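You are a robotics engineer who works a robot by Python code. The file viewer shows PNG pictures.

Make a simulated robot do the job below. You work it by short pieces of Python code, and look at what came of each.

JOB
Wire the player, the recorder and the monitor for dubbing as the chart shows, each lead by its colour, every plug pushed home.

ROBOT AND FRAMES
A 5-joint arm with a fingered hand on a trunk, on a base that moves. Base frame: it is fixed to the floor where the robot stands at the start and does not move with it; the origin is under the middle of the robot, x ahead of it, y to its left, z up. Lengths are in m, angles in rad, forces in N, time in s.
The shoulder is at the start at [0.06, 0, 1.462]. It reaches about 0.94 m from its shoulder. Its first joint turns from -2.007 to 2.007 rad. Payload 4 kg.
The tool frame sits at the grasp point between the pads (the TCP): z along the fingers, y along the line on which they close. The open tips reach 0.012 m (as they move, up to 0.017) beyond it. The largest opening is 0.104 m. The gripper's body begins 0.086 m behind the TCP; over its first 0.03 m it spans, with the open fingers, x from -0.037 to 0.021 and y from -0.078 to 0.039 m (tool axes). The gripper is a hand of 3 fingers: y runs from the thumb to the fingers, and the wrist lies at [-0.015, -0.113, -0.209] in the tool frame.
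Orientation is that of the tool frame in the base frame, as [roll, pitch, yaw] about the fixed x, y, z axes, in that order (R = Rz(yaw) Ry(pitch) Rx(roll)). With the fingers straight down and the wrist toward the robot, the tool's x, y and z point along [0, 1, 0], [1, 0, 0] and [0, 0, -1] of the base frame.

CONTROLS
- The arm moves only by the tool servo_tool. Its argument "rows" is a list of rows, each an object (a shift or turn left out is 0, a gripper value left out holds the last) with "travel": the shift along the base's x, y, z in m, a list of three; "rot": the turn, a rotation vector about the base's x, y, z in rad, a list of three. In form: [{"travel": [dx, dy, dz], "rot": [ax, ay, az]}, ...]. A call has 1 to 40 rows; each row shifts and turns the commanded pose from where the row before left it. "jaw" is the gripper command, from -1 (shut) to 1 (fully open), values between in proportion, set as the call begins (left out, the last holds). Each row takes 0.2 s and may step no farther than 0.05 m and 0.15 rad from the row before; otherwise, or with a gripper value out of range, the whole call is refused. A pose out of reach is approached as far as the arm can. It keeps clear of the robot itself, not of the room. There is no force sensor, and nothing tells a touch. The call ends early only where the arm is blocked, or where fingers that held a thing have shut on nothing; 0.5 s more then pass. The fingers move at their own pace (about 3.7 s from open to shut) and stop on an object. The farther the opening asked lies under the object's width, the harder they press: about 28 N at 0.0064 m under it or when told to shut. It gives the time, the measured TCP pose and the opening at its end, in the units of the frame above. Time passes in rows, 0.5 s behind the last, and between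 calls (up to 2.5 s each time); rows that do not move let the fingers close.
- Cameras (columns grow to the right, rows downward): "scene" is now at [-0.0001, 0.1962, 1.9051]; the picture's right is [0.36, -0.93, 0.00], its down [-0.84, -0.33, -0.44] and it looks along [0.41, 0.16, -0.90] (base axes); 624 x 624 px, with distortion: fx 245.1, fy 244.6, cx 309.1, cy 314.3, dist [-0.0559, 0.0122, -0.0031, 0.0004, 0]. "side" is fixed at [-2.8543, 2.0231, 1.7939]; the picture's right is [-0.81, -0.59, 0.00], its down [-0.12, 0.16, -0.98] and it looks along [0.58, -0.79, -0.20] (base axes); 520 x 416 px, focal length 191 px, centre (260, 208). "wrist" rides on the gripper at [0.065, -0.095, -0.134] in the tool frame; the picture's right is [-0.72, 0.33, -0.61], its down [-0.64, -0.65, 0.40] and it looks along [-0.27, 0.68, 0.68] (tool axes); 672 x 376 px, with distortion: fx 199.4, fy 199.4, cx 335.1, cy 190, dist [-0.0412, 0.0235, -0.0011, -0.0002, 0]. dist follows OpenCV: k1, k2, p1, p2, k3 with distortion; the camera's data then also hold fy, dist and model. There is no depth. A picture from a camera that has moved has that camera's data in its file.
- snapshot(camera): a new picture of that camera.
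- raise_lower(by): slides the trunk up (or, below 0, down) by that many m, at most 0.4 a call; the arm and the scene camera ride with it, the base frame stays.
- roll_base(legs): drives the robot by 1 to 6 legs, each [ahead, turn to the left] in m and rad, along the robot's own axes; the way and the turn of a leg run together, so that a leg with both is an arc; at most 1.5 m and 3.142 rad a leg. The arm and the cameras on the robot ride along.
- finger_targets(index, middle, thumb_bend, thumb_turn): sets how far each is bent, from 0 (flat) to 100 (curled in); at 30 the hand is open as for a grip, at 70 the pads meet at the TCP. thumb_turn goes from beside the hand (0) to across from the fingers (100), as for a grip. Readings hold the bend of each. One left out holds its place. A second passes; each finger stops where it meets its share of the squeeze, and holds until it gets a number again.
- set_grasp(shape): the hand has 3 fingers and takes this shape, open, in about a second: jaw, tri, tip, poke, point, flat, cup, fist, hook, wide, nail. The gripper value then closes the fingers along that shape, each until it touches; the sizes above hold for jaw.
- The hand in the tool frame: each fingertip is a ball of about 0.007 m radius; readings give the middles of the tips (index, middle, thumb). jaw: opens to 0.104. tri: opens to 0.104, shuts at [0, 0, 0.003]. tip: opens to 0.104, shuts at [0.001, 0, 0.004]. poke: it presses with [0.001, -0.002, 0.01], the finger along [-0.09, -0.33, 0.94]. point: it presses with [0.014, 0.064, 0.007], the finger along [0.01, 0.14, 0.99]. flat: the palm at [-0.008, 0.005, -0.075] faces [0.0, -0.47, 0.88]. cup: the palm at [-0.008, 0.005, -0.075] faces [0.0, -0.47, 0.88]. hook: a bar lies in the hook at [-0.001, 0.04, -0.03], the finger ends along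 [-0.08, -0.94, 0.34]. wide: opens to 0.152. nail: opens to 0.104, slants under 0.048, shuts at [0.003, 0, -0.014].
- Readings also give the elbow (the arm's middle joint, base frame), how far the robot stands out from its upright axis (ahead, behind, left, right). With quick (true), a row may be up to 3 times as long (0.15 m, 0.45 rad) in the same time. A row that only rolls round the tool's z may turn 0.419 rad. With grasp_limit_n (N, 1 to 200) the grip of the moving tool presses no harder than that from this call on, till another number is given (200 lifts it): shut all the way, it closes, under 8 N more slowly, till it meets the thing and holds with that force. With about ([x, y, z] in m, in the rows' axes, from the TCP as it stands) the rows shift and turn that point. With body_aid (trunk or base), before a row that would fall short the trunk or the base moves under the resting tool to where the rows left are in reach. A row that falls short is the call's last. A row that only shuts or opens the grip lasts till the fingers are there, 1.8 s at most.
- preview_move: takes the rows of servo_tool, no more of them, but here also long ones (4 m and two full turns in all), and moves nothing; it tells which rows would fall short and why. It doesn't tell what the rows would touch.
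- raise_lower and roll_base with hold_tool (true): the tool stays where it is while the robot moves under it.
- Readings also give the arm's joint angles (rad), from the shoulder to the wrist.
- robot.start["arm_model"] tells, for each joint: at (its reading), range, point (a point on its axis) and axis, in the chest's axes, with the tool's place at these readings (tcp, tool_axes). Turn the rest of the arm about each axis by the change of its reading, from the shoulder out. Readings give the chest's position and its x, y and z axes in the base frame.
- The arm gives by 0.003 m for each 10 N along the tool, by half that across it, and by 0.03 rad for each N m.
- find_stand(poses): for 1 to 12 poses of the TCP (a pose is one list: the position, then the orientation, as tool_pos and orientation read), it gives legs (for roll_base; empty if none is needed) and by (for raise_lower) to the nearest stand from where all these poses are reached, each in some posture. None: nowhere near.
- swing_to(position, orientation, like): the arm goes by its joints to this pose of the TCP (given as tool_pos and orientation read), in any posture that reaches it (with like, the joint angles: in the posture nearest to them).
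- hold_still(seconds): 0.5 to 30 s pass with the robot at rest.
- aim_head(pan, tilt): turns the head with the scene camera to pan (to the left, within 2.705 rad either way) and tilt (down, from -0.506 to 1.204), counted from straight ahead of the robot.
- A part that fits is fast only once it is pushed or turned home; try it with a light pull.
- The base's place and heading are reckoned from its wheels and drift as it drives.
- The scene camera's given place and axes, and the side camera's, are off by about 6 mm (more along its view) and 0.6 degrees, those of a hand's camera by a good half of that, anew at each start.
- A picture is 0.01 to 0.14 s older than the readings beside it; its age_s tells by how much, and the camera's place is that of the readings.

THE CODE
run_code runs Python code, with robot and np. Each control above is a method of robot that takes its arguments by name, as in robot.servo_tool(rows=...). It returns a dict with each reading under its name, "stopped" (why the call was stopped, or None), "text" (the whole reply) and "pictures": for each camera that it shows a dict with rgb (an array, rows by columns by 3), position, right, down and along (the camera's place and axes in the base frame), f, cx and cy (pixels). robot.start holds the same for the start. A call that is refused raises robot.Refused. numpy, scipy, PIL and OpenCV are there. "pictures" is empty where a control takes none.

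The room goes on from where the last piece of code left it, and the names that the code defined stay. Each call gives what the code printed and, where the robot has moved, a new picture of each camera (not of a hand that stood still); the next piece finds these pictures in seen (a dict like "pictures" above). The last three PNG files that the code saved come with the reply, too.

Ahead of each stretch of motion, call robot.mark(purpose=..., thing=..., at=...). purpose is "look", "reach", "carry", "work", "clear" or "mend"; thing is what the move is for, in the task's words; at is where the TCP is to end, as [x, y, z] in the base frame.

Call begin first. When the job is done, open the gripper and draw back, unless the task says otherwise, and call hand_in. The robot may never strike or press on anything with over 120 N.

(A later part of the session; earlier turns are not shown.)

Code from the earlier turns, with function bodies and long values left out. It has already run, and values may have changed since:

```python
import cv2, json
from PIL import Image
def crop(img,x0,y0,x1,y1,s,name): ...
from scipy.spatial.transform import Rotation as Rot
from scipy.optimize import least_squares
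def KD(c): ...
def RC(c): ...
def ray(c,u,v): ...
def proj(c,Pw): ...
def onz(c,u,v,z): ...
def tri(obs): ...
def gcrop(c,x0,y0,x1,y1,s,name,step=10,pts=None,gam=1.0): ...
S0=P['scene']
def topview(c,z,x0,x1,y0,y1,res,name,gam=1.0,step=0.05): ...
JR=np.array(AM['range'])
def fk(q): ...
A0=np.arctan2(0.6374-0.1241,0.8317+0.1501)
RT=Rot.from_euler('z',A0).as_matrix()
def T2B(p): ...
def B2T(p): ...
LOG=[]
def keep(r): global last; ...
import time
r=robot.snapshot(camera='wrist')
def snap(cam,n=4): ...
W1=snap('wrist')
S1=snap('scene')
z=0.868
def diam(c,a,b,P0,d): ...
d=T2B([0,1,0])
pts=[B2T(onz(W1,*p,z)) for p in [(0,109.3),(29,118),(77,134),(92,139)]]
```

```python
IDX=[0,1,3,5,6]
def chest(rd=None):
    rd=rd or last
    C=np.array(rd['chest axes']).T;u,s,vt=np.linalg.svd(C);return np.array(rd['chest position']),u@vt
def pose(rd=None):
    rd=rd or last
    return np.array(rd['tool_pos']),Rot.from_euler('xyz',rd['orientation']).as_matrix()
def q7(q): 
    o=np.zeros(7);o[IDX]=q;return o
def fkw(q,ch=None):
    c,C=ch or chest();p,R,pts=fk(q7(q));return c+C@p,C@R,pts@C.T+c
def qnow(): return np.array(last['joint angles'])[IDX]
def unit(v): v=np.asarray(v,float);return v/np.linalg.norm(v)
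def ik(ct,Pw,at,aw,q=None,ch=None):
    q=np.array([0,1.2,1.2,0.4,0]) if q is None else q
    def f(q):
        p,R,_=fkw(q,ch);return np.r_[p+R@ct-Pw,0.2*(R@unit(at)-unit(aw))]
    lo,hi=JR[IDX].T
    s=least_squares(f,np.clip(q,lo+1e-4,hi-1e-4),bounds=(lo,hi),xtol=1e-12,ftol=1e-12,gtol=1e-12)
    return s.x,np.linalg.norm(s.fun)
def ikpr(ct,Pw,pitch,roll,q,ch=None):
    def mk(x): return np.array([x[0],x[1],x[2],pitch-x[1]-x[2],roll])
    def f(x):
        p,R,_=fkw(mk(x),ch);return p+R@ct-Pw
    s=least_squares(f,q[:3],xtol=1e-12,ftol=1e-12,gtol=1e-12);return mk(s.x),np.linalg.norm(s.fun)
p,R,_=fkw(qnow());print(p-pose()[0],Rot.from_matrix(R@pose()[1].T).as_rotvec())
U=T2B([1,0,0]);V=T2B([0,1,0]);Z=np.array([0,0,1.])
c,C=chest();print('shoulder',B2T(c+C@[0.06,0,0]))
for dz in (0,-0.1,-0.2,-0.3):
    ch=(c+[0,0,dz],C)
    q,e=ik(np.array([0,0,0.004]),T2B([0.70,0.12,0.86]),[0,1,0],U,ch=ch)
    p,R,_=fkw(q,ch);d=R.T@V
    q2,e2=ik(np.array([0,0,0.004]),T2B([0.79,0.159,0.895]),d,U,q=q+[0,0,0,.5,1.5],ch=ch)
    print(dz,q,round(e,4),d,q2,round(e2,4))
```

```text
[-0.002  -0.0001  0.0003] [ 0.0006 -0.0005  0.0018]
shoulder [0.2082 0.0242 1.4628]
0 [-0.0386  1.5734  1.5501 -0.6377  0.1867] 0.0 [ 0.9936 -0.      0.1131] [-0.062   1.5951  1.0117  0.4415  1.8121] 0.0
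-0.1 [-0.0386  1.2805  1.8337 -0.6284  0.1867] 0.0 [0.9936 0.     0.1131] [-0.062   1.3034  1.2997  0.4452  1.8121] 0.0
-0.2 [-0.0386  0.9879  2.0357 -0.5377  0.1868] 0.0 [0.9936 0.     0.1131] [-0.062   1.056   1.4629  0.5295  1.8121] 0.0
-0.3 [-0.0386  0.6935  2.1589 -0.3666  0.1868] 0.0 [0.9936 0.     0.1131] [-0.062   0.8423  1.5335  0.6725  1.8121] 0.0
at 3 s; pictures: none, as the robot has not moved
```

```python
def path(q0_,q1_,ct=np.zeros(3),via=None,vmax=0.035,wmax=0.12,nmin=1,ease=True):
    """joint samples: tool point ct on a straight line (or Bezier via points), pitch and roll in proportion"""
    pa,Ra,_=fkw(q0_);pb,Rb,_=fkw(q1_);A=pa+Ra@ct;B=pb+Rb@ct
    cp=[A]+list(via or [])+[B]
    def bez(t):
        c=list(cp)
        while len(c)>1:c=[(1-t)*a+t*b for a,b in zip(c[:-1],c[1:])]
        return c[0]
    n=nmin
    while True:
        ts=np.linspace(0,1,n+1)[1:]
        if ease and n>3: ts=0.5*ts+0.5*(3*ts**2-2*ts**3)
        qs=[q0_];ok=True
        for t in ts:
            q,e=ikpr(ct,bez(t),(1-t)*q0_[1:4].sum()+t*q1_[1:4].sum(),(1-t)*q0_[4]+t*q1_[4],qs[-1])
            assert e<1e-4,('unreachable',t,e)
            qs.append(q)
        ps=[fkw(q)[:2] for q in qs]
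        rows=[{'travel':(b[0]-a[0]).tolist(),'rot':Rot.from_matrix(b[1]@a[1].T).as_rotvec().tolist()} for a,b in zip(ps[:-1],ps[1:])]
        m=max(max(np.linalg.norm(r['travel'])/vmax,np.linalg.norm(r['rot'])/wmax) for r in rows)
        if m<=1: return rows,np.array(qs)
        n=max(n+1,int(n*m*0.9))
def jawv(w): return 2*w/0.104-1
def show(r=None):
    r=r or last
    print('t',r['time'],'stopped',r['stopped'],'TCP(T)',B2T(r['tool_pos']),'ori',r['orientation'],'w',r['gripper_width'],'bend',r['bend'],'\n tips',r['fingertips'],'q',np.array(r['joint angles'])[IDX],'chest',r['chest position'])
ct=np.array([0,0,0.004])
q,e=ik(ct,T2B([0.66,0.11,1.14]),[0,1,0],U)
rows,qs=path(qnow(),q);print(len(rows),qs)
print(robot.preview_move(rows=rows)['text'])
```

```text
11 [[ 0.565   1.621   2.4    -2.011   0.049 ]
 [ 0.5152  1.5651  2.4287 -1.9566  0.0563]
 [ 0.4508  1.4846  2.4626 -1.8731  0.0662]
 [ 0.3784  1.3816  2.4945 -1.7576  0.0781]
 [ 0.3038  1.2614  2.517  -1.6101  0.0915]
 [ 0.232   1.1336  2.5236 -1.4359  0.1057]
 [ 0.1662  1.0109  2.5104 -1.246   0.1202]
 [ 0.1085  0.9053  2.4777 -1.0546  0.1344]
 [ 0.0597  0.8237  2.4299 -0.8754  0.1477]
 [ 0.0203  0.7669  2.3743 -0.7185  0.1597]
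 [-0.0099  0.7313  2.3194 -0.5913  0.1696]
 [-0.0308  0.7117  2.2743 -0.4993  0.1769]]
every row is in reach
fingertips at the last pose, as now bent (base frame): [[0.583, 0.434, 1.141], [0.591, 0.419, 1.138], [0.482, 0.374, 1.141]]
at 3 s; pictures: scene, wrist, side
```

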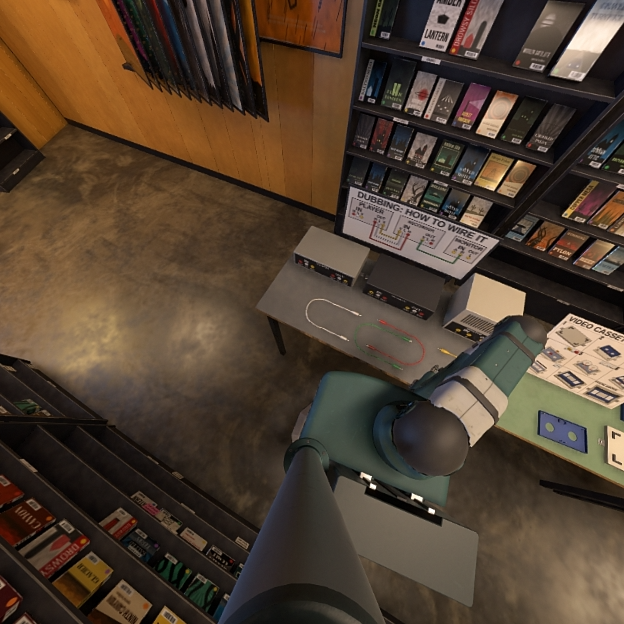

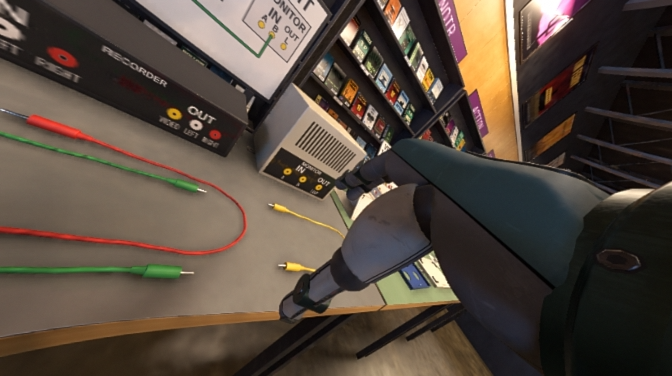

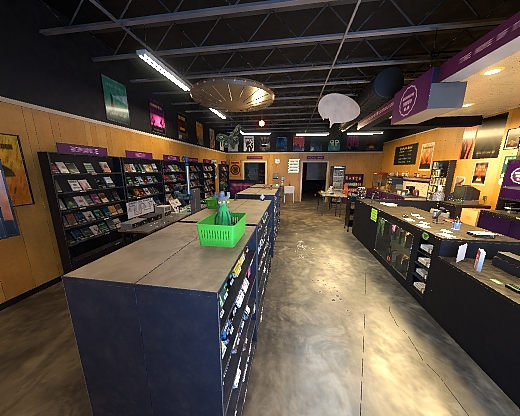

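```python
robot.mark(purpose='reach',thing='red lead, far plug',at=T2B([0.70,0.12,0.864]).tolist())
keep(robot.set_grasp(shape='tip'));show()
q,e=ik(ct,T2B([0.65,0.11,1.16]),[0,1,0],U)
rows,qs=path(qnow(),q)
p0,R0=pose()
r=keep(robot.servo_tool(rows=rows,jaw=jawv(0.026)));show();print(r['text'])
print('moved',pose()[0]-p0,'asked',np.sum([x['travel'] for x in rows],0))
W2=snap('wrist');S2=snap('scene',1)
keep(robot.raise_lower(by=-0.2));show()
W3=snap('wrist');S3=snap('scene',1)
gcrop(W2,0,0,672,376,2,'a.png',step=50)
gcrop(W3,0,0,672,376,2,'b.png',step=50)
```

```text
t 4.2 stopped None TCP(T) [ 0.4718 -0.0879  1.0207] ori [2.657, -0.044, 1.574] w 0.0987 bend [31.0, 92.0, 30.0, 97.0] 
 tips [[0.001, 0.0582, 0.0024], [-0.0087, -0.0042, -0.0462], [-0.0002, -0.0593, 0.0023]] q [ 0.565  1.621  2.4   -2.011  0.049] chest [0.1246, 0.0832, 1.4621]
t 6.8 stopped None TCP(T) [0.6475 0.1084 1.1629] ori [3.139, -0.111, 2.051] w 0.0259 bend [60.0, 93.0, 61.0, 100.0] 
 tips [[-0.0004, 0.0197, 0.0038], [-0.009, -0.0041, -0.0471], [0.0002, -0.0206, 0.0022]] q [-0.035  0.641  2.332 -0.489  0.183] chest [0.1242, 0.0832, 1.4621]
time: 6.8
tool_pos: [0.5236, 0.3961, 1.1629]
orientation: [3.139, -0.111, 2.051]
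gripper_width: 0.0259
shape: tip
bend: [60.0, 93.0, 61.0, 100.0]
fingertips: [[-0.0004, 0.0197, 0.0038], [-0.009, -0.0041, -0.0471], [0.0002, -0.0206, 0.0022]]
joint angles: [-0.035, 0.641, 0.0, 2.332, 0.0, -0.489, 0.183]
elbow: [0.3591, 0.2522, 1.7138]
joints allow a turn about the tool's z of: [0.0, 0.0]
trunk travel left (down, up): [-0.975, 0.015]
robot x, y, heading: [0.1224, 0.0856, 0.593]
stands out: [0.554, 0.286, 0.326, 0.326]
chest position: [0.1242, 0.0832, 1.4621]
chest axes: [[0.8298, 0.5581, 0.0], [-0.5581, 0.8298, -0.0001], [-0.0001, 0.0001, 1.0]]
head pan, tilt: [0.372, 1.121]
moved [0.0648 0.2554 0.1422] asked [0.0655 0.2571 0.1425]
t 9.7 stopped None TCP(T) [0.649  0.1096 0.964 ] ori [-3.142, -0.112, 2.054] w 0.0262 bend [60.0, 93.0, 61.0, 100.0] 
 tips [[-0.0004, 0.0197, 0.0038], [-0.009, -0.0041, -0.0471], [0.0002, -0.0206, 0.0022]] q [-0.037  0.637  2.328 -0.478  0.185] chest [0.1225, 0.0839, 1.2624]
at 10 s; pictures: scene, wrist, side, a.png, b.png
```

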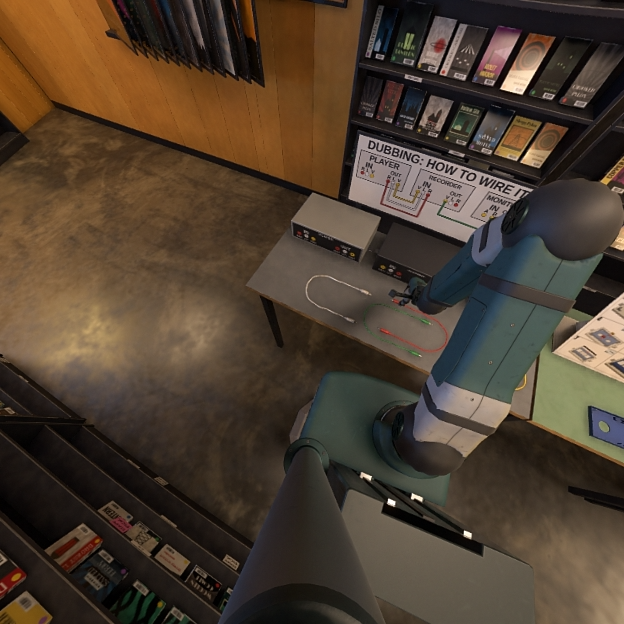

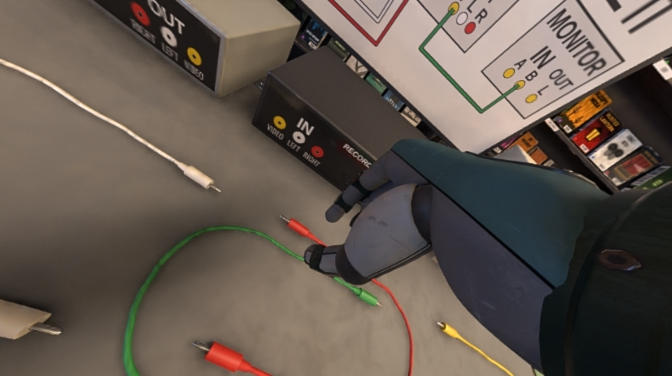

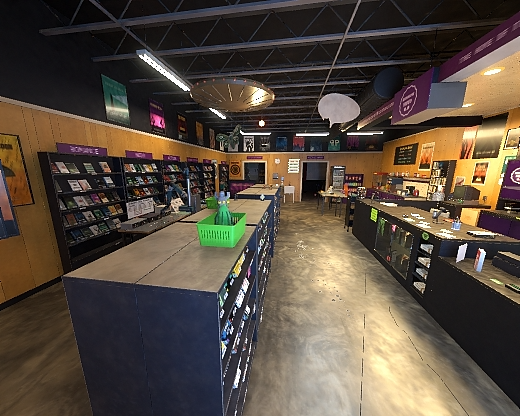

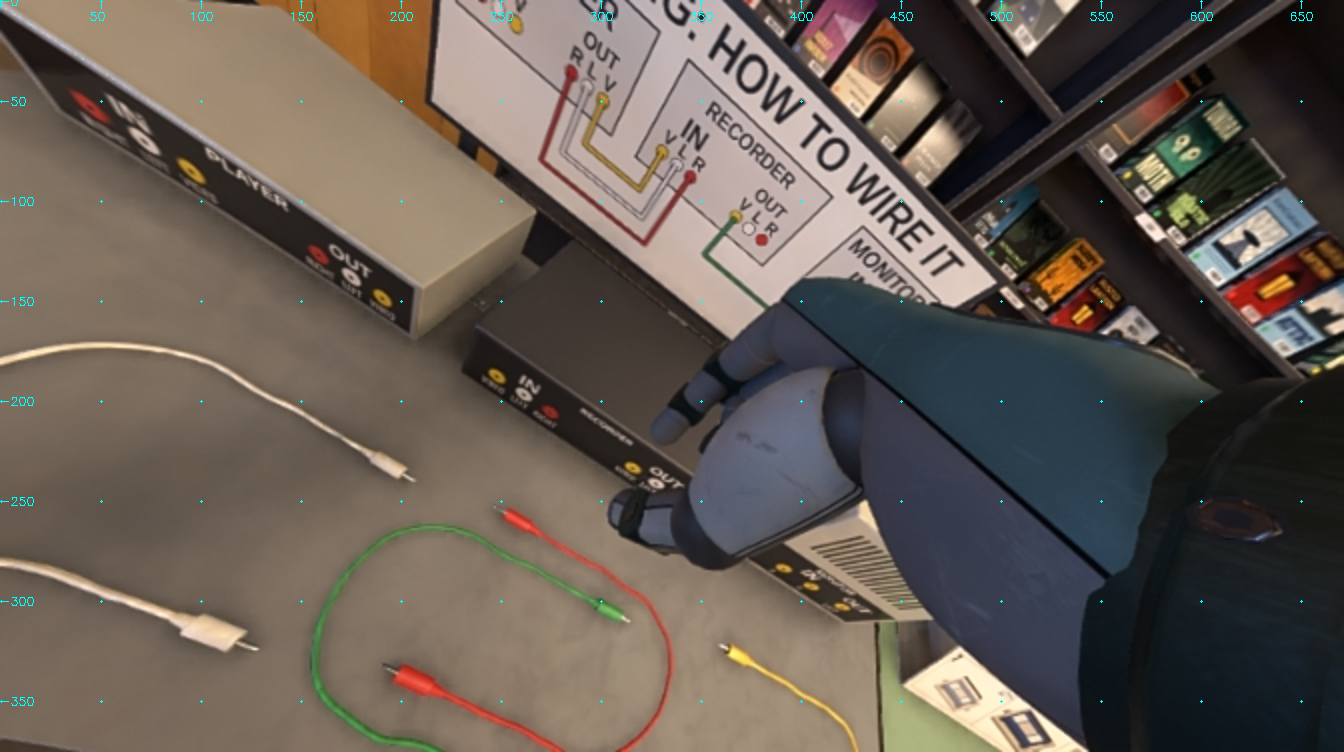

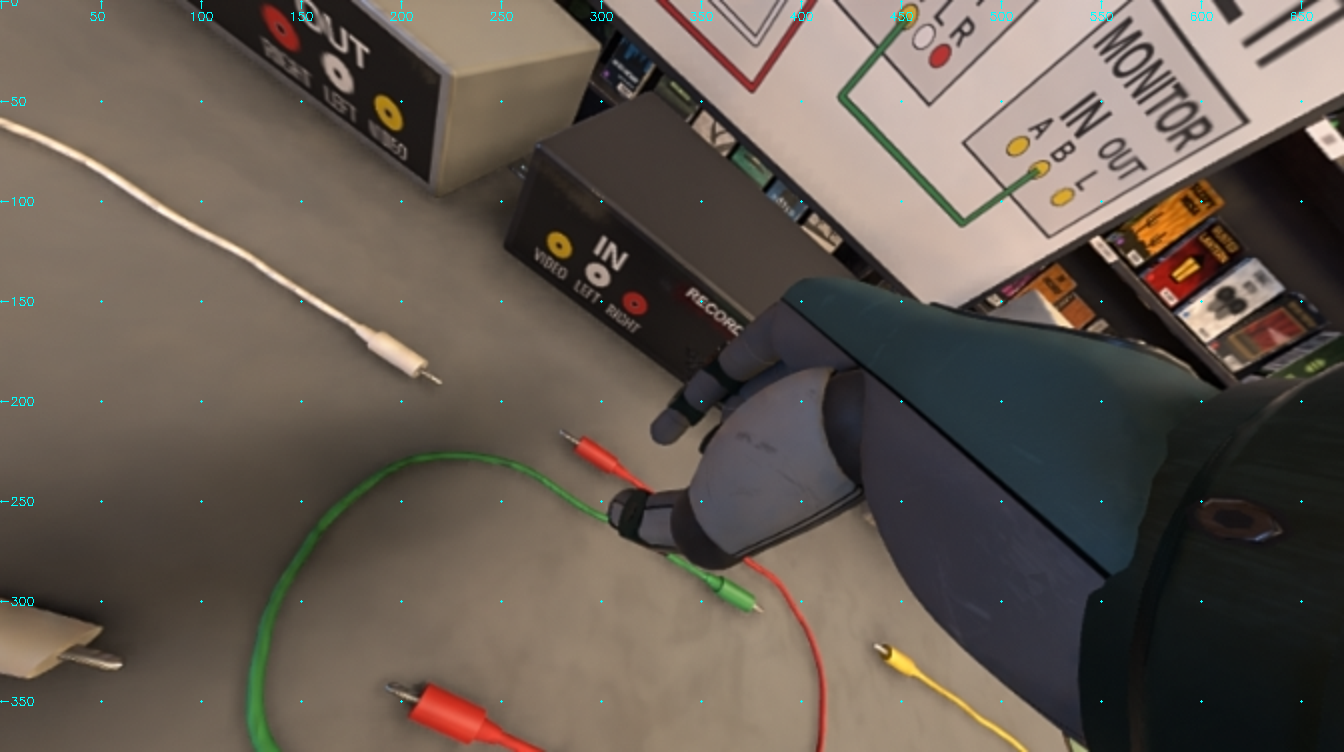

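```python
from scipy.ndimage import map_coordinates, gaussian_filter
for W in (W1,W2,W3):
    p,R=pose(W['rd']);print(R.T@(W['position']-p),(R.T@RC(W)).T.ravel())
HEt=np.mean([pose(W['rd'])[1].T@(W['position']-pose(W['rd'])[0]) for W in (W1,W2,W3)],0)
HER=Rot.from_matrix([pose(W['rd'])[1].T@RC(W) for W in (W1,W2,W3)]).mean().as_matrix()
def prj(c,cam,X):
    q=(np.atleast_2d(X)-cam[0])@cam[1];x=q[:,0]/q[:,2];y=q[:,1]/q[:,2];k1,k2,p1,p2,k3=c['dist'];r2=x*x+y*y;g=1+k1*r2+k2*r2*r2
    return np.stack([c['f']*(x*g+2*p1*x*y+p2*(r2+2*x*x))+c['cx'],c['fy']*(y*g+p1*(r2+2*y*y)+2*p2*x*y)+c['cy']],1)
def rayc(c,cam,u,v):
    o,d=ray(c,u,v);return cam[0],cam[1]@RC(c).T@d
ANG=np.linspace(0,2*np.pi,48,endpoint=False)
def circ(C0,d,r):
    a=unit(np.cross(d,[0.1,0.13,1]));b=np.cross(d,a);return C0+r*(np.outer(np.cos(ANG),a)+np.outer(np.sin(ANG),b))
def sil(uv,step=1.5):
    h=cv2.convexHull(uv.astype('float32'))[:,0].astype(float);h=np.vstack([h,h[:1]])
    L=np.linalg.norm(np.diff(h,axis=0),axis=1);s=np.r_[0,np.cumsum(L)];n=int(np.clip(s[-1]/step,16,60));t=(np.arange(n)+.5)*s[-1]/n
    i=np.searchsorted(s,t)-1;dd=(h[i+1]-h[i])/L[i,None];pt=h[i]+dd*(t-s[i])[:,None];nn=np.stack([dd[:,1],-dd[:,0]],1)
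    nn*=np.sign(((pt-pt.mean(0))*nn).sum(1))[:,None];return pt,nn
def feat(c,col):
    k='f_'+col
    if k not in c:
        f=c.get('fl',c['rgb']).astype(float);r,g,b=f[...,0],f[...,1],f[...,2]
        c[k]={'r':r-g,'g':g-r,'y':(r+g)/2-b,'w':(r+g+b)/3,'R':r}[col]
    return c[k]
def samp(F,pt): return map_coordinates(F,[pt[...,1],pt[...,0]],order=1,mode='nearest')
def edges(c,col,uv,search=0,excl=None,rng=2.0):
    F=feat(c,col);pt,nn=sil(uv)
    if excl is not None:
        k=~excl(pt);pt,nn=pt[k],nn[k]
    sh=np.zeros(2)
    if search:
        g=np.arange(-search,search+.1,.5);S=np.stack(np.meshgrid(g,g),-1).reshape(-1,2)
        sc=np.sqrt(np.clip(samp(F,pt[None]+S[:,None]-nn)-samp(F,pt[None]+S[:,None]+nn),0,None)).mean(1);sh=S[sc.argmax()];pt=pt+sh
    t=np.arange(-rng,rng+.01,.1);Q=pt[:,None]+t[None,:,None]*nn[:,None]
    G=samp(F,Q-.75*nn[:,None])-samp(F,Q+.75*nn[:,None]);m=G.max(1);w=np.clip(G-0.6*m[:,None],0,None)
    te=(w*t).sum(1)/(w.sum(1)+1e-9);j=G.argmax(1)
    e=pt+te[:,None]*nn
    ok=(m>0.35*np.median(m))&(m>4)&(j>1)&(j<len(t)-2)&(e[:,0]>2)&(e[:,1]>2)&(e[:,0]<F.shape[1]-3)&(e[:,1]<F.shape[0]-3)
    return e[ok],nn[ok],sh
# ---- parameters (table frame): name -> value, prior mean, prior sd
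PV={};PM={};PS={}
def par(n,v,sd): PV[n]=np.array(v,float).ravel();PM[n]=PV[n].copy();PS[n]=np.ones_like(PV[n])*sd
par('he',np.zeros(6),[.004]*3+[.007]*3);par('zt',.853,.02);par('zj',.894,.02);par('Rj',.011,.003);par('Rb',.0065,.002);par('Lb',.03,.004)
par('bj',0,.5);par('bp',0,.3)
par('rec',[.815,.10,0],[.03,.03,.1]);par('ply',[.80,.385,0],[.03,.03,.1]);par('mon',[.815,-.257,0],[.03,.03,.1])
par('sp',.036,.003);par('rg',.094,.005);par('ms',[.05,.06],.005);par('pg',.188,.01);par('zm',0,.003)
JK={'rIV':'y','rIL':'w','rIR':'r','rOV':'y','rOL':'w','rOR':'r','pOR':'r','pOL':'w','pOV':'y','pIR':'r','pIL':'w','pIV':'y','mA':'y','mB':'y','mL':'y'}
def jack(n,X=PV):
    sp=X['sp'][0];z=X['zj'][0]
    if n[0]=='r': D=X['rec'];s=X['rg'][0]*(1 if n[1]=='I' else -1)+sp*{'V':1,'L':0,'R':-1}[n[2]]
    elif n[0]=='p': D=X['ply'];s=X['pg'][0]*(n[1]=='I')+sp*{'V':-1,'L':0,'R':1}[n[2]]
    else: D=X['mon'];s={'A':X['ms'][0],'B':0,'L':-X['ms'][1]}[n[1]];z=z+X['zm'][0]
    return np.array([D[0]-s*np.sin(D[2]),D[1]+s*np.cos(D[2]),z]),np.array([np.cos(D[2]),np.sin(D[2]),0])
def plug(n,X=PV):   # front centre of the body, axis
    a=X[n];return np.array([a[0],a[1],X['zt'][0]+X['Rb'][0]]),np.array([np.cos(a[2]),np.sin(a[2]),0])
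def body(F,d,X=PV): return np.vstack([circ(F,d,X['Rb'][0]),circ(F-d*X['Lb'][0],d,X['Rb'][0])])
def opts(n,X=PV): return circ(*jack(n,X),X['Rj'][0]) if n in JK else body(*plug(n,X),X)
VW={};OBS={}
def addview(n,c,stand):
    VW[n]=c;c['stand']=stand;par('v'+n,np.zeros(6),[.0007]*3+[.0015]*3)
def st(s,X=PV):
    a=X['st%d'%s];Rz=Rot.from_rotvec([0,0,a[2]]).as_matrix();o=np.array([.7,.1,0]);return o-Rz@o+[a[0],a[1],0],Rz@RT.T
def toolT(n,X=PV):
    c=VW[n]
    if 'pR' not in c: c['pR']=pose(c['rd'])
    p,R=c['pR'];t,M=st(c['stand'],X);a=X['v'+n]
    return t+M@p+a[:3],Rot.from_rotvec(a[3:]).as_matrix()@M@R
def he(X=PV): return HEt+X['he'][:3],Rot.from_rotvec(X['he'][3:]).as_matrix()@HER
def camT(n,X=PV):
    p,R=toolT(n,X);t,M=he(X);return p+R@t,R@M
def segd(pt,a,b):
    t=np.clip((pt-a)@(b-a)/((b-a)@(b-a)),0,1);return np.linalg.norm(pt-a-t[:,None]*(b-a),axis=1)
def inhull(uv,pt,m):
    h=cv2.convexHull(uv.astype('float32'));return np.array([cv2.pointPolygonTest(h,(float(a),float(b)),True)>-m for a,b in pt])
def plugexcl(c,cam,F,d):
    L=PV['Lb'][0]
    A=prj(c,cam,np.vstack([circ(F,d,.0016),circ(F+.013*d,d,.0016)]));B=prj(c,cam,np.vstack([circ(F-L*d,d,.0043),circ(F-(L+.011)*d,d,.003)]))
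    return lambda pt:inhull(A,pt,1)|inhull(B,pt,1)
def observe(vn,names,search=4,at={},mask=None):
    c=VW[vn];cam=camT(vn)
    for n in names:
        uv=prj(c,cam,opts(n));off=np.zeros(2)
        if n in at: off=np.array(at[n])-uv.mean(0)
        ex=None
        if n not in JK:
            e0=plugexcl(c,cam,*plug(n));ex=lambda pt:e0(pt-off)|(mask(pt) if mask else False)
        col=JK.get(n,n[0].lower())
        if n in JK: col={'r':'R','y':'R','w':'w'}[col]
        e,nn,sh=edges(c,col,uv+off,search,ex)
        OBS[vn,n]=(e,nn)
def resid(X,keys):
    out=[];cams={};ob={}
    for vn,n in keys:
        if vn not in cams: cams[vn]=camT(vn,X)
        if n not in ob: ob[n]=opts(n,X)
        e,nn=OBS[vn,n];uv=prj(VW[vn],cams[vn],ob[n])
        out.append((uv@nn.T).max(0)+X['bj' if n in JK else 'bp'][0]-(e*nn).sum(1))
    return out
def solve(free=None,keys=None,quiet=False):
    global SD
    free=free or list(PV);keys=keys or list(OBS);sz=np.cumsum([0]+[len(PV[k]) for k in free])
    m=np.concatenate([PM[k] for k in free]);s=np.concatenate([PS[k] for k in free])
    def un(x):
        X=dict(PV);y=m+s*x
        for i,k in enumerate(free):X[k]=y[sz[i]:sz[i+1]]
        return X
    def f(x):
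        rs=resid(un(x),keys);o=[]
        for (vn,n),r in zip(keys,rs):
            r=np.sign(r)*np.sqrt(2*.09*(np.sqrt(1+r*r/.09)-1));o.append(r/(.35 if n in JK else .8))
        return np.concatenate(o+[x])
    so=least_squares(f,(np.concatenate([PV[k] for k in free])-m)/s,diff_step=None,max_nfev=40)
    PV.update(un(so.x));sd=np.sqrt(np.diag(np.linalg.inv(so.jac.T@so.jac)))*s
    SD={k:sd[sz[i]:sz[i+1]] for i,k in enumerate(free)}
    if not quiet: print(' '.join('%s/%s:%.2f'%(*k,np.sqrt(np.mean(r**2))) for k,r in zip(keys,resid(PV,keys))))
def overlay(vn,box,s,name,extra=[],names=None,gam=0.8,c=None,cam=None):
    c=c or VW[vn];cam=cam or camT(vn);x0,y0,x1,y1=box
    img=(255*(c['rgb']/255.)**gam).astype('uint8')
    im=np.array(Image.fromarray(img).crop(box).resize((int((x1-x0)*s),int((y1-y0)*s)),Image.BICUBIC))
    tf=lambda uv:((uv-[x0,y0]+.5)*s)
    for Xp in [opts(n) for n in (names if names is not None else [n for v,n in OBS if v==vn])]+list(extra):
        h=cv2.convexHull(tf(prj(c,cam,Xp)).astype('float32'));cv2.polylines(im,[(h*16).astype('int32')],True,(0,255,255),1,cv2.LINE_AA,4)
    for (v,n),(e,nn) in OBS.items():
        if v==vn:
            for a in tf(e): cv2.circle(im,(int(a[0]),int(a[1])),1,(255,0,255),-1)
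    Image.fromarray(im).save(name)
par('st1',[0,0,0],1e-6)
for n,c in (('1',W1),('2',W2),('3',W3)): addview(n,c,1)
h=np.pi/2
for n,a in dict(Rf=[.70,.138,h],Rn=[.56,.135,h],Gf=[.67,-.025,-h],Gn=[.527,-.027,-h],Wf=[.685,.235,-h],Wn=[.545,.235,-h],Yf=[.69,-.165,h]).items(): par(n,a,[.03,.03,.3])
observe('1',['rIR','rOV','rOL','rOR','mA','mB','mL','Rf','Gf','Gn','Yf'],2,dict(rIR=(62,57),rOV=(174,113),rOL=(195.5,124),rOR=(215,134),mA=(287,171),mB=(302,179),mL=(318,187),Rf=(53,126),Gf=(186,185),Gn=(162,271),Yf=(280,207.5)))
observe('2',['pIR','pIL','pIV','pOR','pOL','pOV','rIV','rIL','rIR','rOV','mA','Rf','Rn','Gf','Wf','Wn','Yf'],2,dict(pIR=(44,53),pIL=(71,70),pIV=(95,85),pOR=(159,127),pOL=(175,138),pOV=(191,149),rIV=(248,187.5),rIL=(261.5,196.5),rIR=(274.5,206),rOV=(315.5,234),mA=(391,284),Rf=(258,260),Rn=(206,340),Gf=(304,305),Wf=(194,232),Wn=(106,316),Yf=(369,327)))
observe('3',['pOR','pOL','pOV','rIV','rIL','rIR','Rf','Rn','Gf','Wf','Yf'],2,dict(pOR=(140,13),pOL=(168,36),pOV=(194,56),rIV=(279,122),rIL=(298.5,137),rIR=(317,151),Rf=(298,227),Rn=(224,356),Gf=(368,297),Wf=(198,176),Yf=(450,330)))
t=time.time();solve();print(time.time()-t)
def reobs(keys=None):
    for vn,n in (keys or list(OBS)): observe(vn,[n],0)
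reobs();solve()
for k in PV: print(k,PV[k],SD[k])
overlay('3',(120,0,480,376),3,'a.png');overlay('2',(20,30,420,360),3,'b.png');overlay('1',(0,30,340,300),3.5,'c.png')
```

```text
[ 0.0643 -0.0961 -0.1341] [-0.72    0.3261 -0.6125 -0.6402 -0.6529  0.4049 -0.2679  0.6836  0.6789]
[ 0.0647 -0.0952 -0.1341] [-0.7194  0.3262 -0.6132 -0.6407 -0.6524  0.4047 -0.2681  0.6841  0.6784]
[ 0.065  -0.0961 -0.1345] [-0.7191  0.3237 -0.6149 -0.6402 -0.6526  0.4052 -0.2701  0.6851  0.6766]
1/rIR:0.12 1/rOV:0.09 1/rOL:0.05 1/rOR:0.07 1/mA:0.07 1/mB:0.11 1/mL:0.09 1/Rf:0.15 1/Gf:0.28 1/Gn:0.26 1/Yf:0.28 2/pIR:0.22 2/pIL:0.12 2/pIV:0.14 2/pOR:0.16 2/pOL:0.14 2/pOV:0.08 2/rIV:0.08 2/rIL:0.13 2/rIR:0.16 2/rOV:0.10 2/mA:0.14 2/Rf:0.22 2/Rn:0.24 2/Gf:0.23 2/Wf:0.21 2/Wn:0.34 2/Yf:0.38 3/pOR:0.12 3/pOL:0.07 3/pOV:0.05 3/rIV:0.06 3/rIL:0.11 3/rIR:0.07 3/Rf:0.18 3/Rn:0.32 3/Gf:0.18 3/Wf:0.16 3/Yf:0.38
7.357517719268799
1/rIR:0.11 1/rOV:0.09 1/rOL:0.06 1/rOR:0.07 1/mA:0.08 1/mB:0.11 1/mL:0.09 1/Rf:0.19 1/Gf:0.15 1/Gn:0.38 1/Yf:0.24 2/pIR:0.20 2/pIL:0.13 2/pIV:0.11 2/pOR:0.15 2/pOL:0.16 2/pOV:0.08 2/rIV:0.08 2/rIL:0.15 2/rIR:0.17 2/rOV:0.10 2/mA:0.14 2/Rf:0.13 2/Rn:0.33 2/Gf:0.14 2/Wf:0.16 2/Wn:0.16 2/Yf:0.24 3/pOR:0.12 3/pOL:0.08 3/pOV:0.06 3/rIV:0.06 3/rIL:0.10 3/rIR:0.07 3/Rf:0.24 3/Rn:0.51 3/Gf:0.14 3/Wf:0.12 3/Yf:0.26
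he [-0.0028  0.008   0.0001  0.0004 -0.0005  0.0033] [0.003  0.002  0.0028 0.0033 0.0015 0.0047]
zt [0.8675] [0.0032]
zj [0.9067] [0.0034]
Rj [0.0095] [0.0001]
Rb [0.0057] [0.0003]
Lb [0.0268] [0.0007]
bj [0.0856] [0.0385]
bp [-0.0828] [0.1822]
rec [0.7956 0.0972 0.0088] [0.0023 0.0033 0.0053]
ply [0.7934 0.3904 0.0075] [0.0022 0.0034 0.005 ]
mon [ 0.7974 -0.2511  0.0074] [0.0034 0.0038 0.0115]
sp [0.0339] [0.0001]
rg [0.0907] [0.0003]
ms [0.0499 0.0595] [0.0007 0.0009]
pg [0.1817] [0.0008]
zm [0.0006] [0.0006]
st1 [ 0. -0. -0.] [0. 0. 0.]
v1 [-0.0003 -0.0003 -0.      0.0008  0.0002 -0.0008] [0.0007 0.0007 0.0007 0.0013 0.0014 0.0013]
v2 [ 0.0004  0.0001 -0.0003  0.     -0.0003  0.0015] [0.0006 0.0005 0.0007 0.0012 0.0014 0.0011]
v3 [-0.      0.0003  0.0003 -0.0002 -0.0001 -0.0006] [0.0006 0.0005 0.0006 0.0012 0.0014 0.0011]
Rf [0.6915 0.1295 1.5338] [0.002  0.003  0.0259]
Rn [0.5522 0.1283 1.5208] [0.0018 0.0028 0.0191]
Gf [ 0.6618 -0.0257 -1.5695] [0.0022 0.0032 0.0246]
Gn [ 0.5214 -0.0278 -1.5937] [0.0021 0.003  0.0238]
Wf [ 0.6731  0.2294 -1.5512] [0.002  0.003  0.0214]
Wn [ 0.5331  0.2297 -1.598 ] [0.0018 0.0028 0.0198]
Yf [ 0.688  -0.1695  1.5719] [0.0027 0.0038 0.032 ]
at 10 s; pictures: a.png, b.png, c.png
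```

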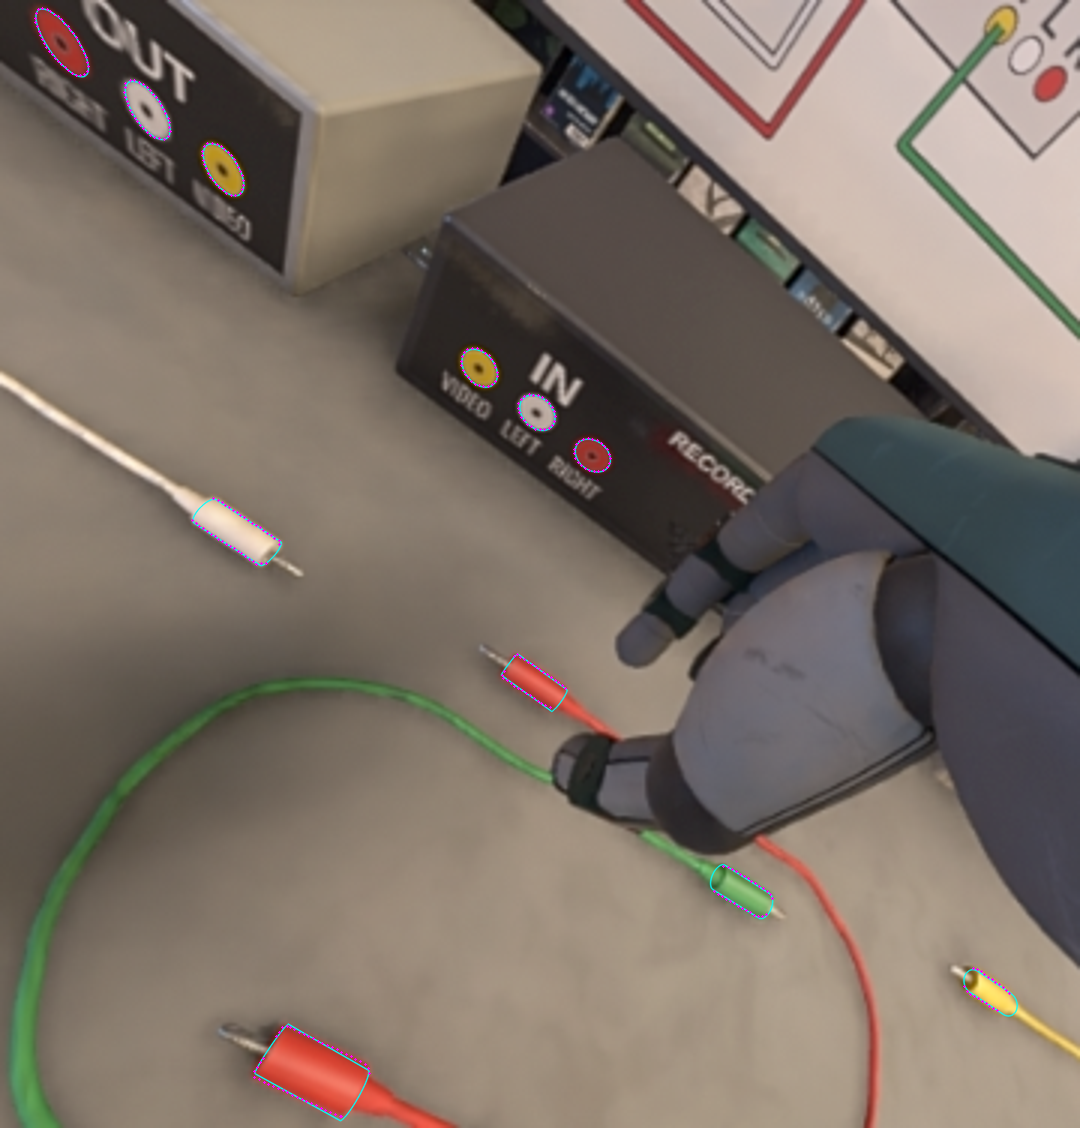

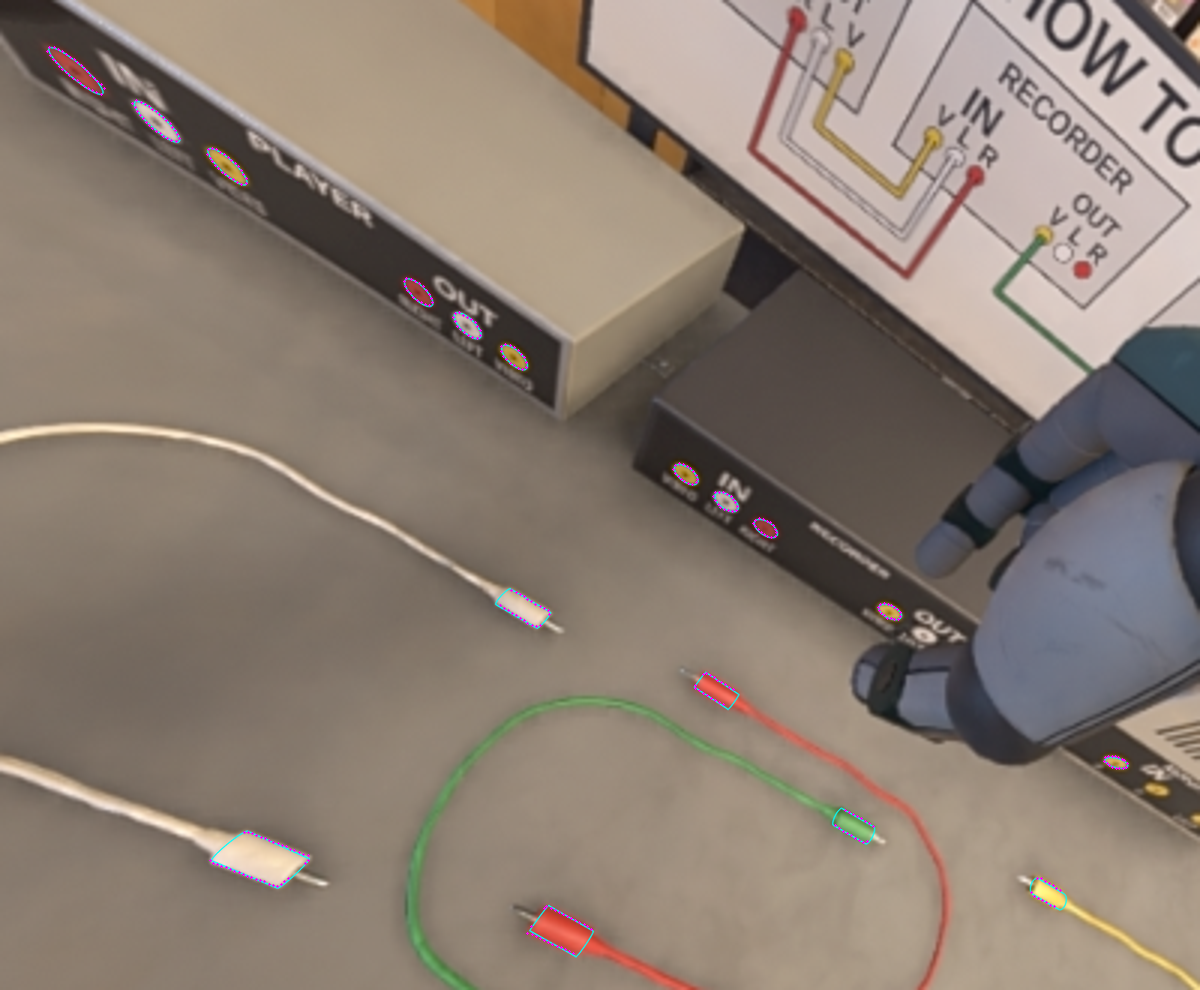

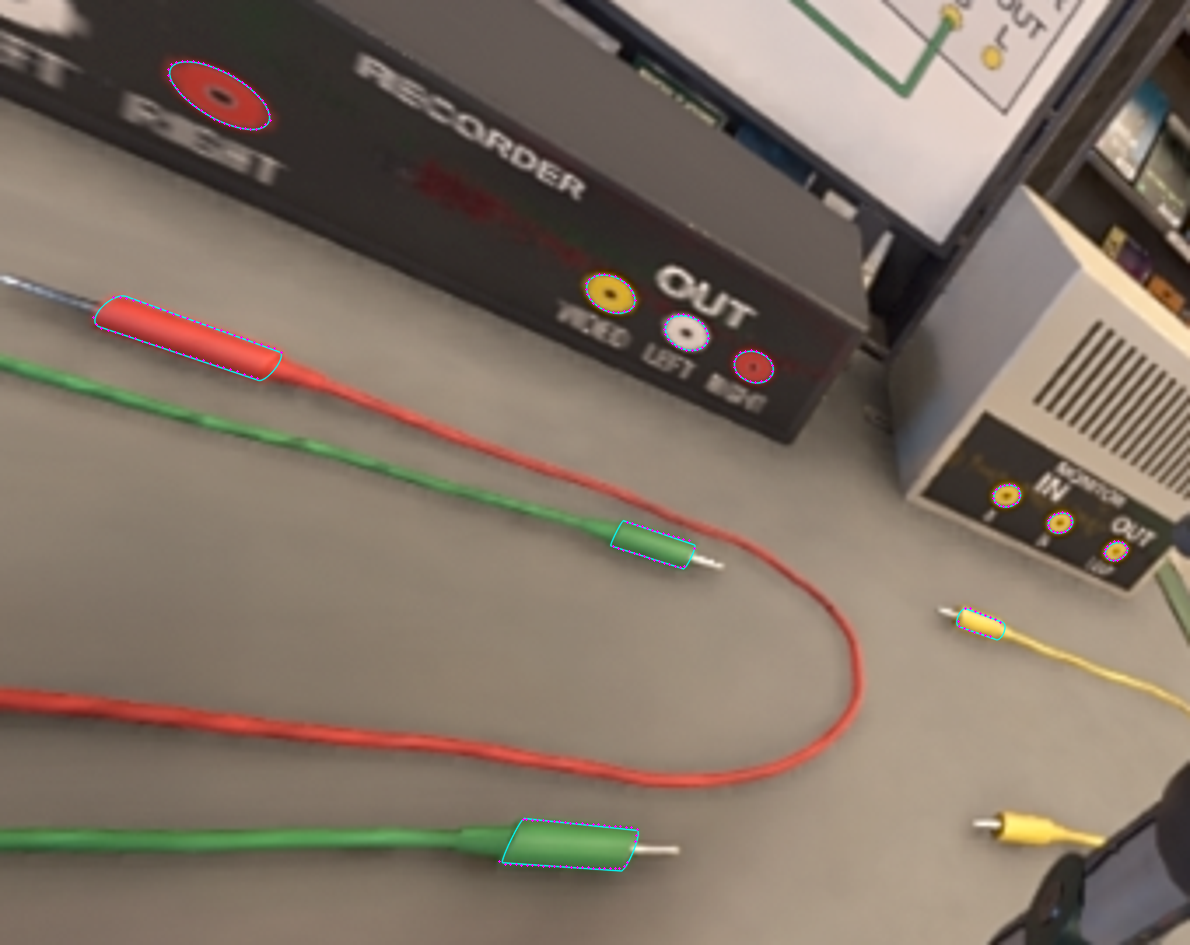

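```python
SPH=np.random.RandomState(0).randn(1500,3);SPH/=np.linalg.norm(SPH,axis=1)[:,None]
def ballc(C0,r,o):
    d=unit(C0-o);D=np.linalg.norm(C0-o);return circ(C0-d*r*r/D,d,r*np.sqrt(1-r*r/D/D))
for vn,box,nm in (('1',(265,160,385,335),'a.png'),('3',(290,185,370,285),'b.png')):
    c=VW[vn];overlay('x',box,6 if vn=='1' else 10,nm,extra=[ballc(np.array(t),.007,he()[0]) for t in c['rd']['fingertips']],names=[],c=c,cam=he(),gam=0.55)
```

```text
at 10 s; pictures: a.png, b.png
```

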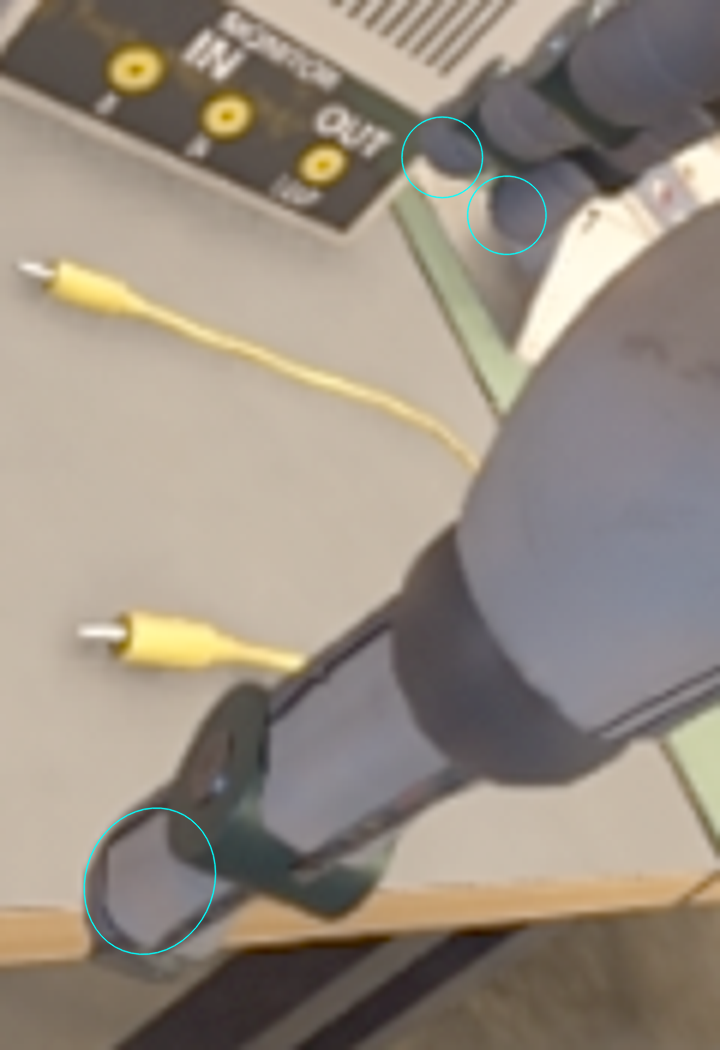

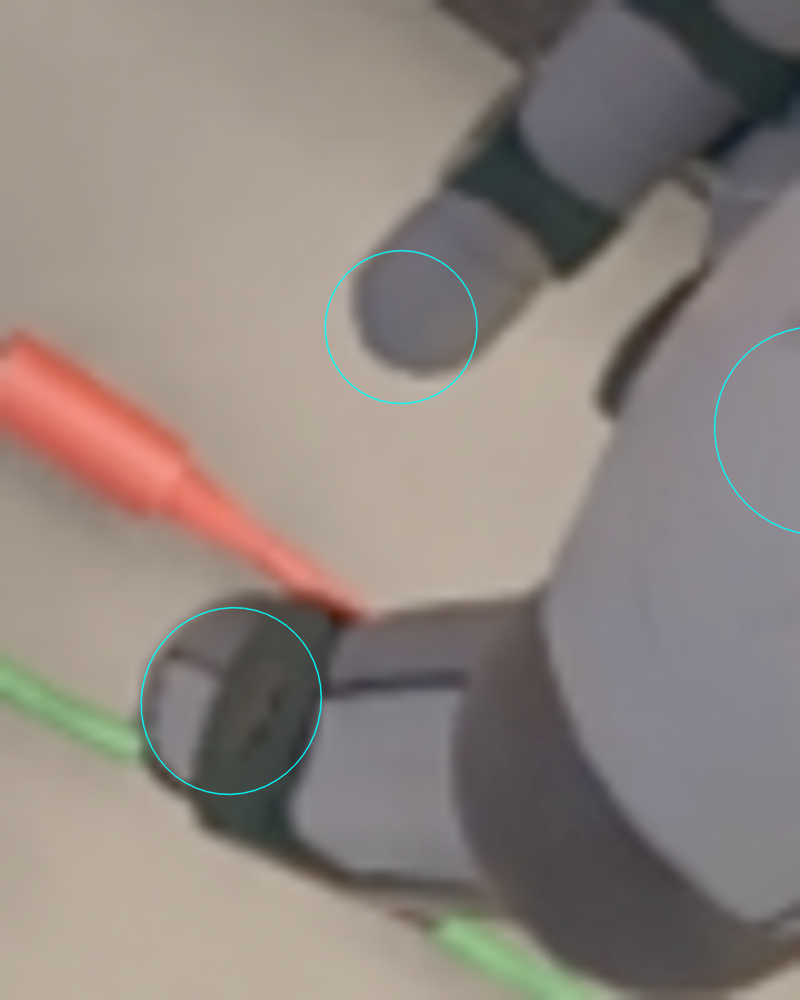

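```python
FT=[(W3['rd']['fingertips'][0],(331.9,215.0),.5),(W3['rd']['fingertips'][2],(314.0,254.6),1.),(W1['rd']['fingertips'][0],(340.7,182.7),.6),(W1['rd']['fingertips'][1],(352.5,193.8),.6),(W1['rd']['fingertips'][2],(291.2,307),1.5)]
EXTRA={}
EXTRA['tips']=lambda X:((prj(W3,he(X),np.array([a for a,b,s in FT]))-np.array([b for a,b,s in FT]))/np.array([s for a,b,s in FT])[:,None]).ravel()
def solve(free=None,keys=None,quiet=False):
    global SD,COV
    free=free or list(PV);keys=keys or list(OBS);keys=[k for k in keys if len(OBS[k][0])];sz=np.cumsum([0]+[len(PV[k]) for k in free])
    m=np.concatenate([PM[k] for k in free]);s=np.concatenate([PS[k] for k in free])
    def un(x):
        X=dict(PV);y=m+s*x
        for i,k in enumerate(free):X[k]=y[sz[i]:sz[i+1]]
        return X
    def f(x):
        X=un(x);rs=resid(X,keys);o=[]
        for (vn,n),r in zip(keys,rs):
            r=np.sign(r)*np.sqrt(2*.09*(np.sqrt(1+r*r/.09)-1));o.append(r/(.35 if n in JK else .8))
        return np.concatenate(o+[x]+[g(X) for g in EXTRA.values()])
    so=least_squares(f,(np.concatenate([PV[k] for k in free])-m)/s,max_nfev=30,ftol=1e-5,xtol=1e-5)
    PV.update(un(so.x));Cv=np.linalg.inv(so.jac.T@so.jac);sd=np.sqrt(np.diag(Cv))*s
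    COV=(un,so.x,Cv)
    SD={k:sd[sz[i]:sz[i+1]] for i,k in enumerate(free)}
    if not quiet: print(' '.join('%s/%s:%.2f'%(*k,np.sqrt(np.mean(r**2))) for k,r in zip(keys,resid(PV,keys))))
def sdof(fn,n=60):
    un,x,Cv=COV;return np.std([fn(un(y)) for y in np.random.multivariate_normal(x,Cv,n)],0)
def rms(vn):
    keys=[k for k in OBS if k[0]==vn and len(OBS[k][0])];print(' '.join('%s:%.2f(%d)'%(k[1],np.sqrt(np.mean(r**2)),len(r)) for k,r in zip(keys,resid(PV,keys))))
def pr(*ks):
    for k in ks: print(k,PV[k],SD.get(k))
solve(quiet=True);print(EXTRA['tips'](PV));pr(*PV)
```

```text
[ 0.3462  0.6046  0.6481 -1.257   0.213   1.094  -1.271  -0.7417 -0.3781 -0.3669]
he [-0.0047  0.0092  0.0053  0.0046 -0.     -0.0033] [0.0007 0.0008 0.0009 0.0027 0.0015 0.0031]
zt [0.8618] [0.0016]
zj [0.9004] [0.0016]
Rj [0.0095] [0.0001]
Rb [0.0056] [0.0003]
Lb [0.0268] [0.0007]
bj [0.0975] [0.0378]
bp [-0.0762] [0.1822]
rec [0.7965 0.0974 0.0156] [0.0014 0.0008 0.0038]
ply [0.7922 0.3908 0.0143] [0.0014 0.0014 0.0035]
mon [ 0.8007 -0.2511  0.0147] [0.0022 0.0017 0.0106]
sp [0.0339] [0.0001]
rg [0.0908] [0.0003]
ms [0.05   0.0595] [0.0007 0.0009]
pg [0.1818] [0.0008]
zm [0.0006] [0.0006]
st1 [0. 0. 0.] [0. 0. 0.]
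v1 [-0.0005  0.0001 -0.0001  0.0013  0.0003 -0.0002] [0.0006 0.0006 0.0006 0.0013 0.0014 0.0013]
v2 [ 0.0007 -0.0001 -0.0002 -0.0003 -0.0008  0.0014] [0.0006 0.0005 0.0006 0.0012 0.0014 0.0011]
v3 [-0.0002  0.      0.0003 -0.0004 -0.0001 -0.0006] [0.0006 0.0005 0.0006 0.0011 0.0014 0.0011]
Rf [0.6918 0.129  1.5405] [0.0012 0.0008 0.0255]
Rn [0.5526 0.1268 1.5265] [0.001  0.0009 0.0188]
Gf [ 0.6633 -0.0264 -1.5629] [0.0012 0.0011 0.0243]
Gn [ 0.5233 -0.0297 -1.5842] [0.001  0.0011 0.0233]
Wf [ 0.6728  0.2288 -1.544 ] [0.0011 0.001  0.021 ]
Wn [ 0.5328  0.2283 -1.5921] [0.0011 0.001  0.0195]
Yf [ 0.6905 -0.17    1.5784] [0.0016 0.0022 0.0318]
at 10 s; pictures: none, as the robot has not moved
```

```python
for S in (S0,S1,S2,S3,seen['scene']): print(S['position'],S['along'],S['right'])
for W in (W3,seen['wrist'],snap('wrist',1)): print(W['position'],W['along'],W['right'])
print(robot.preview_move(rows=[{'travel':[0,0,0]}]))
```

```text
[-0.0001  0.1962  1.9051] [ 0.4056  0.1581 -0.9003] [ 0.3631 -0.9318  0.    ]
[0.0157 0.2471 1.9051] [ 0.2475  0.3569 -0.9008] [ 0.8212 -0.5706 -0.0005]
[0.0134 0.2457 1.9051] [ 0.2485  0.3575 -0.9003] [ 0.8213 -0.5706  0.0001]
[0.0137 0.2457 1.7052] [ 0.2483  0.3575 -0.9003] [ 0.8213 -0.5706  0.    ]
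[0.0137 0.2457 1.7052] [ 0.2483  0.3575 -0.9003] [ 0.8213 -0.5706  0.    ]
[0.4162 0.397  1.1049] [ 0.6964  0.1477 -0.7022] [ 0.6504 -0.5434  0.5308]
[0.4162 0.397  1.1049] [ 0.6964  0.1477 -0.7022] [ 0.6504 -0.5434  0.5308]
[0.4162 0.397  1.1049] [ 0.6964  0.1477 -0.7022] [ 0.6504 -0.5434  0.5308]
{'stopped': None, 'text': 'every row is in reach\nfingertips at the last pose, as now bent (base frame): [[0.541, 0.407, 0.959], [0.527, 0.383, 1.009], [0.505, 0.388, 0.96]]', 'every row is in reach': '', 'fingertips at the last pose, as now bent (base frame)': [[0.541, 0.407, 0.959], [0.527, 0.383, 1.009], [0.505, 0.388, 0.96]], 'pictures': {}}
at 10 s; pictures: scene, wrist, side
```

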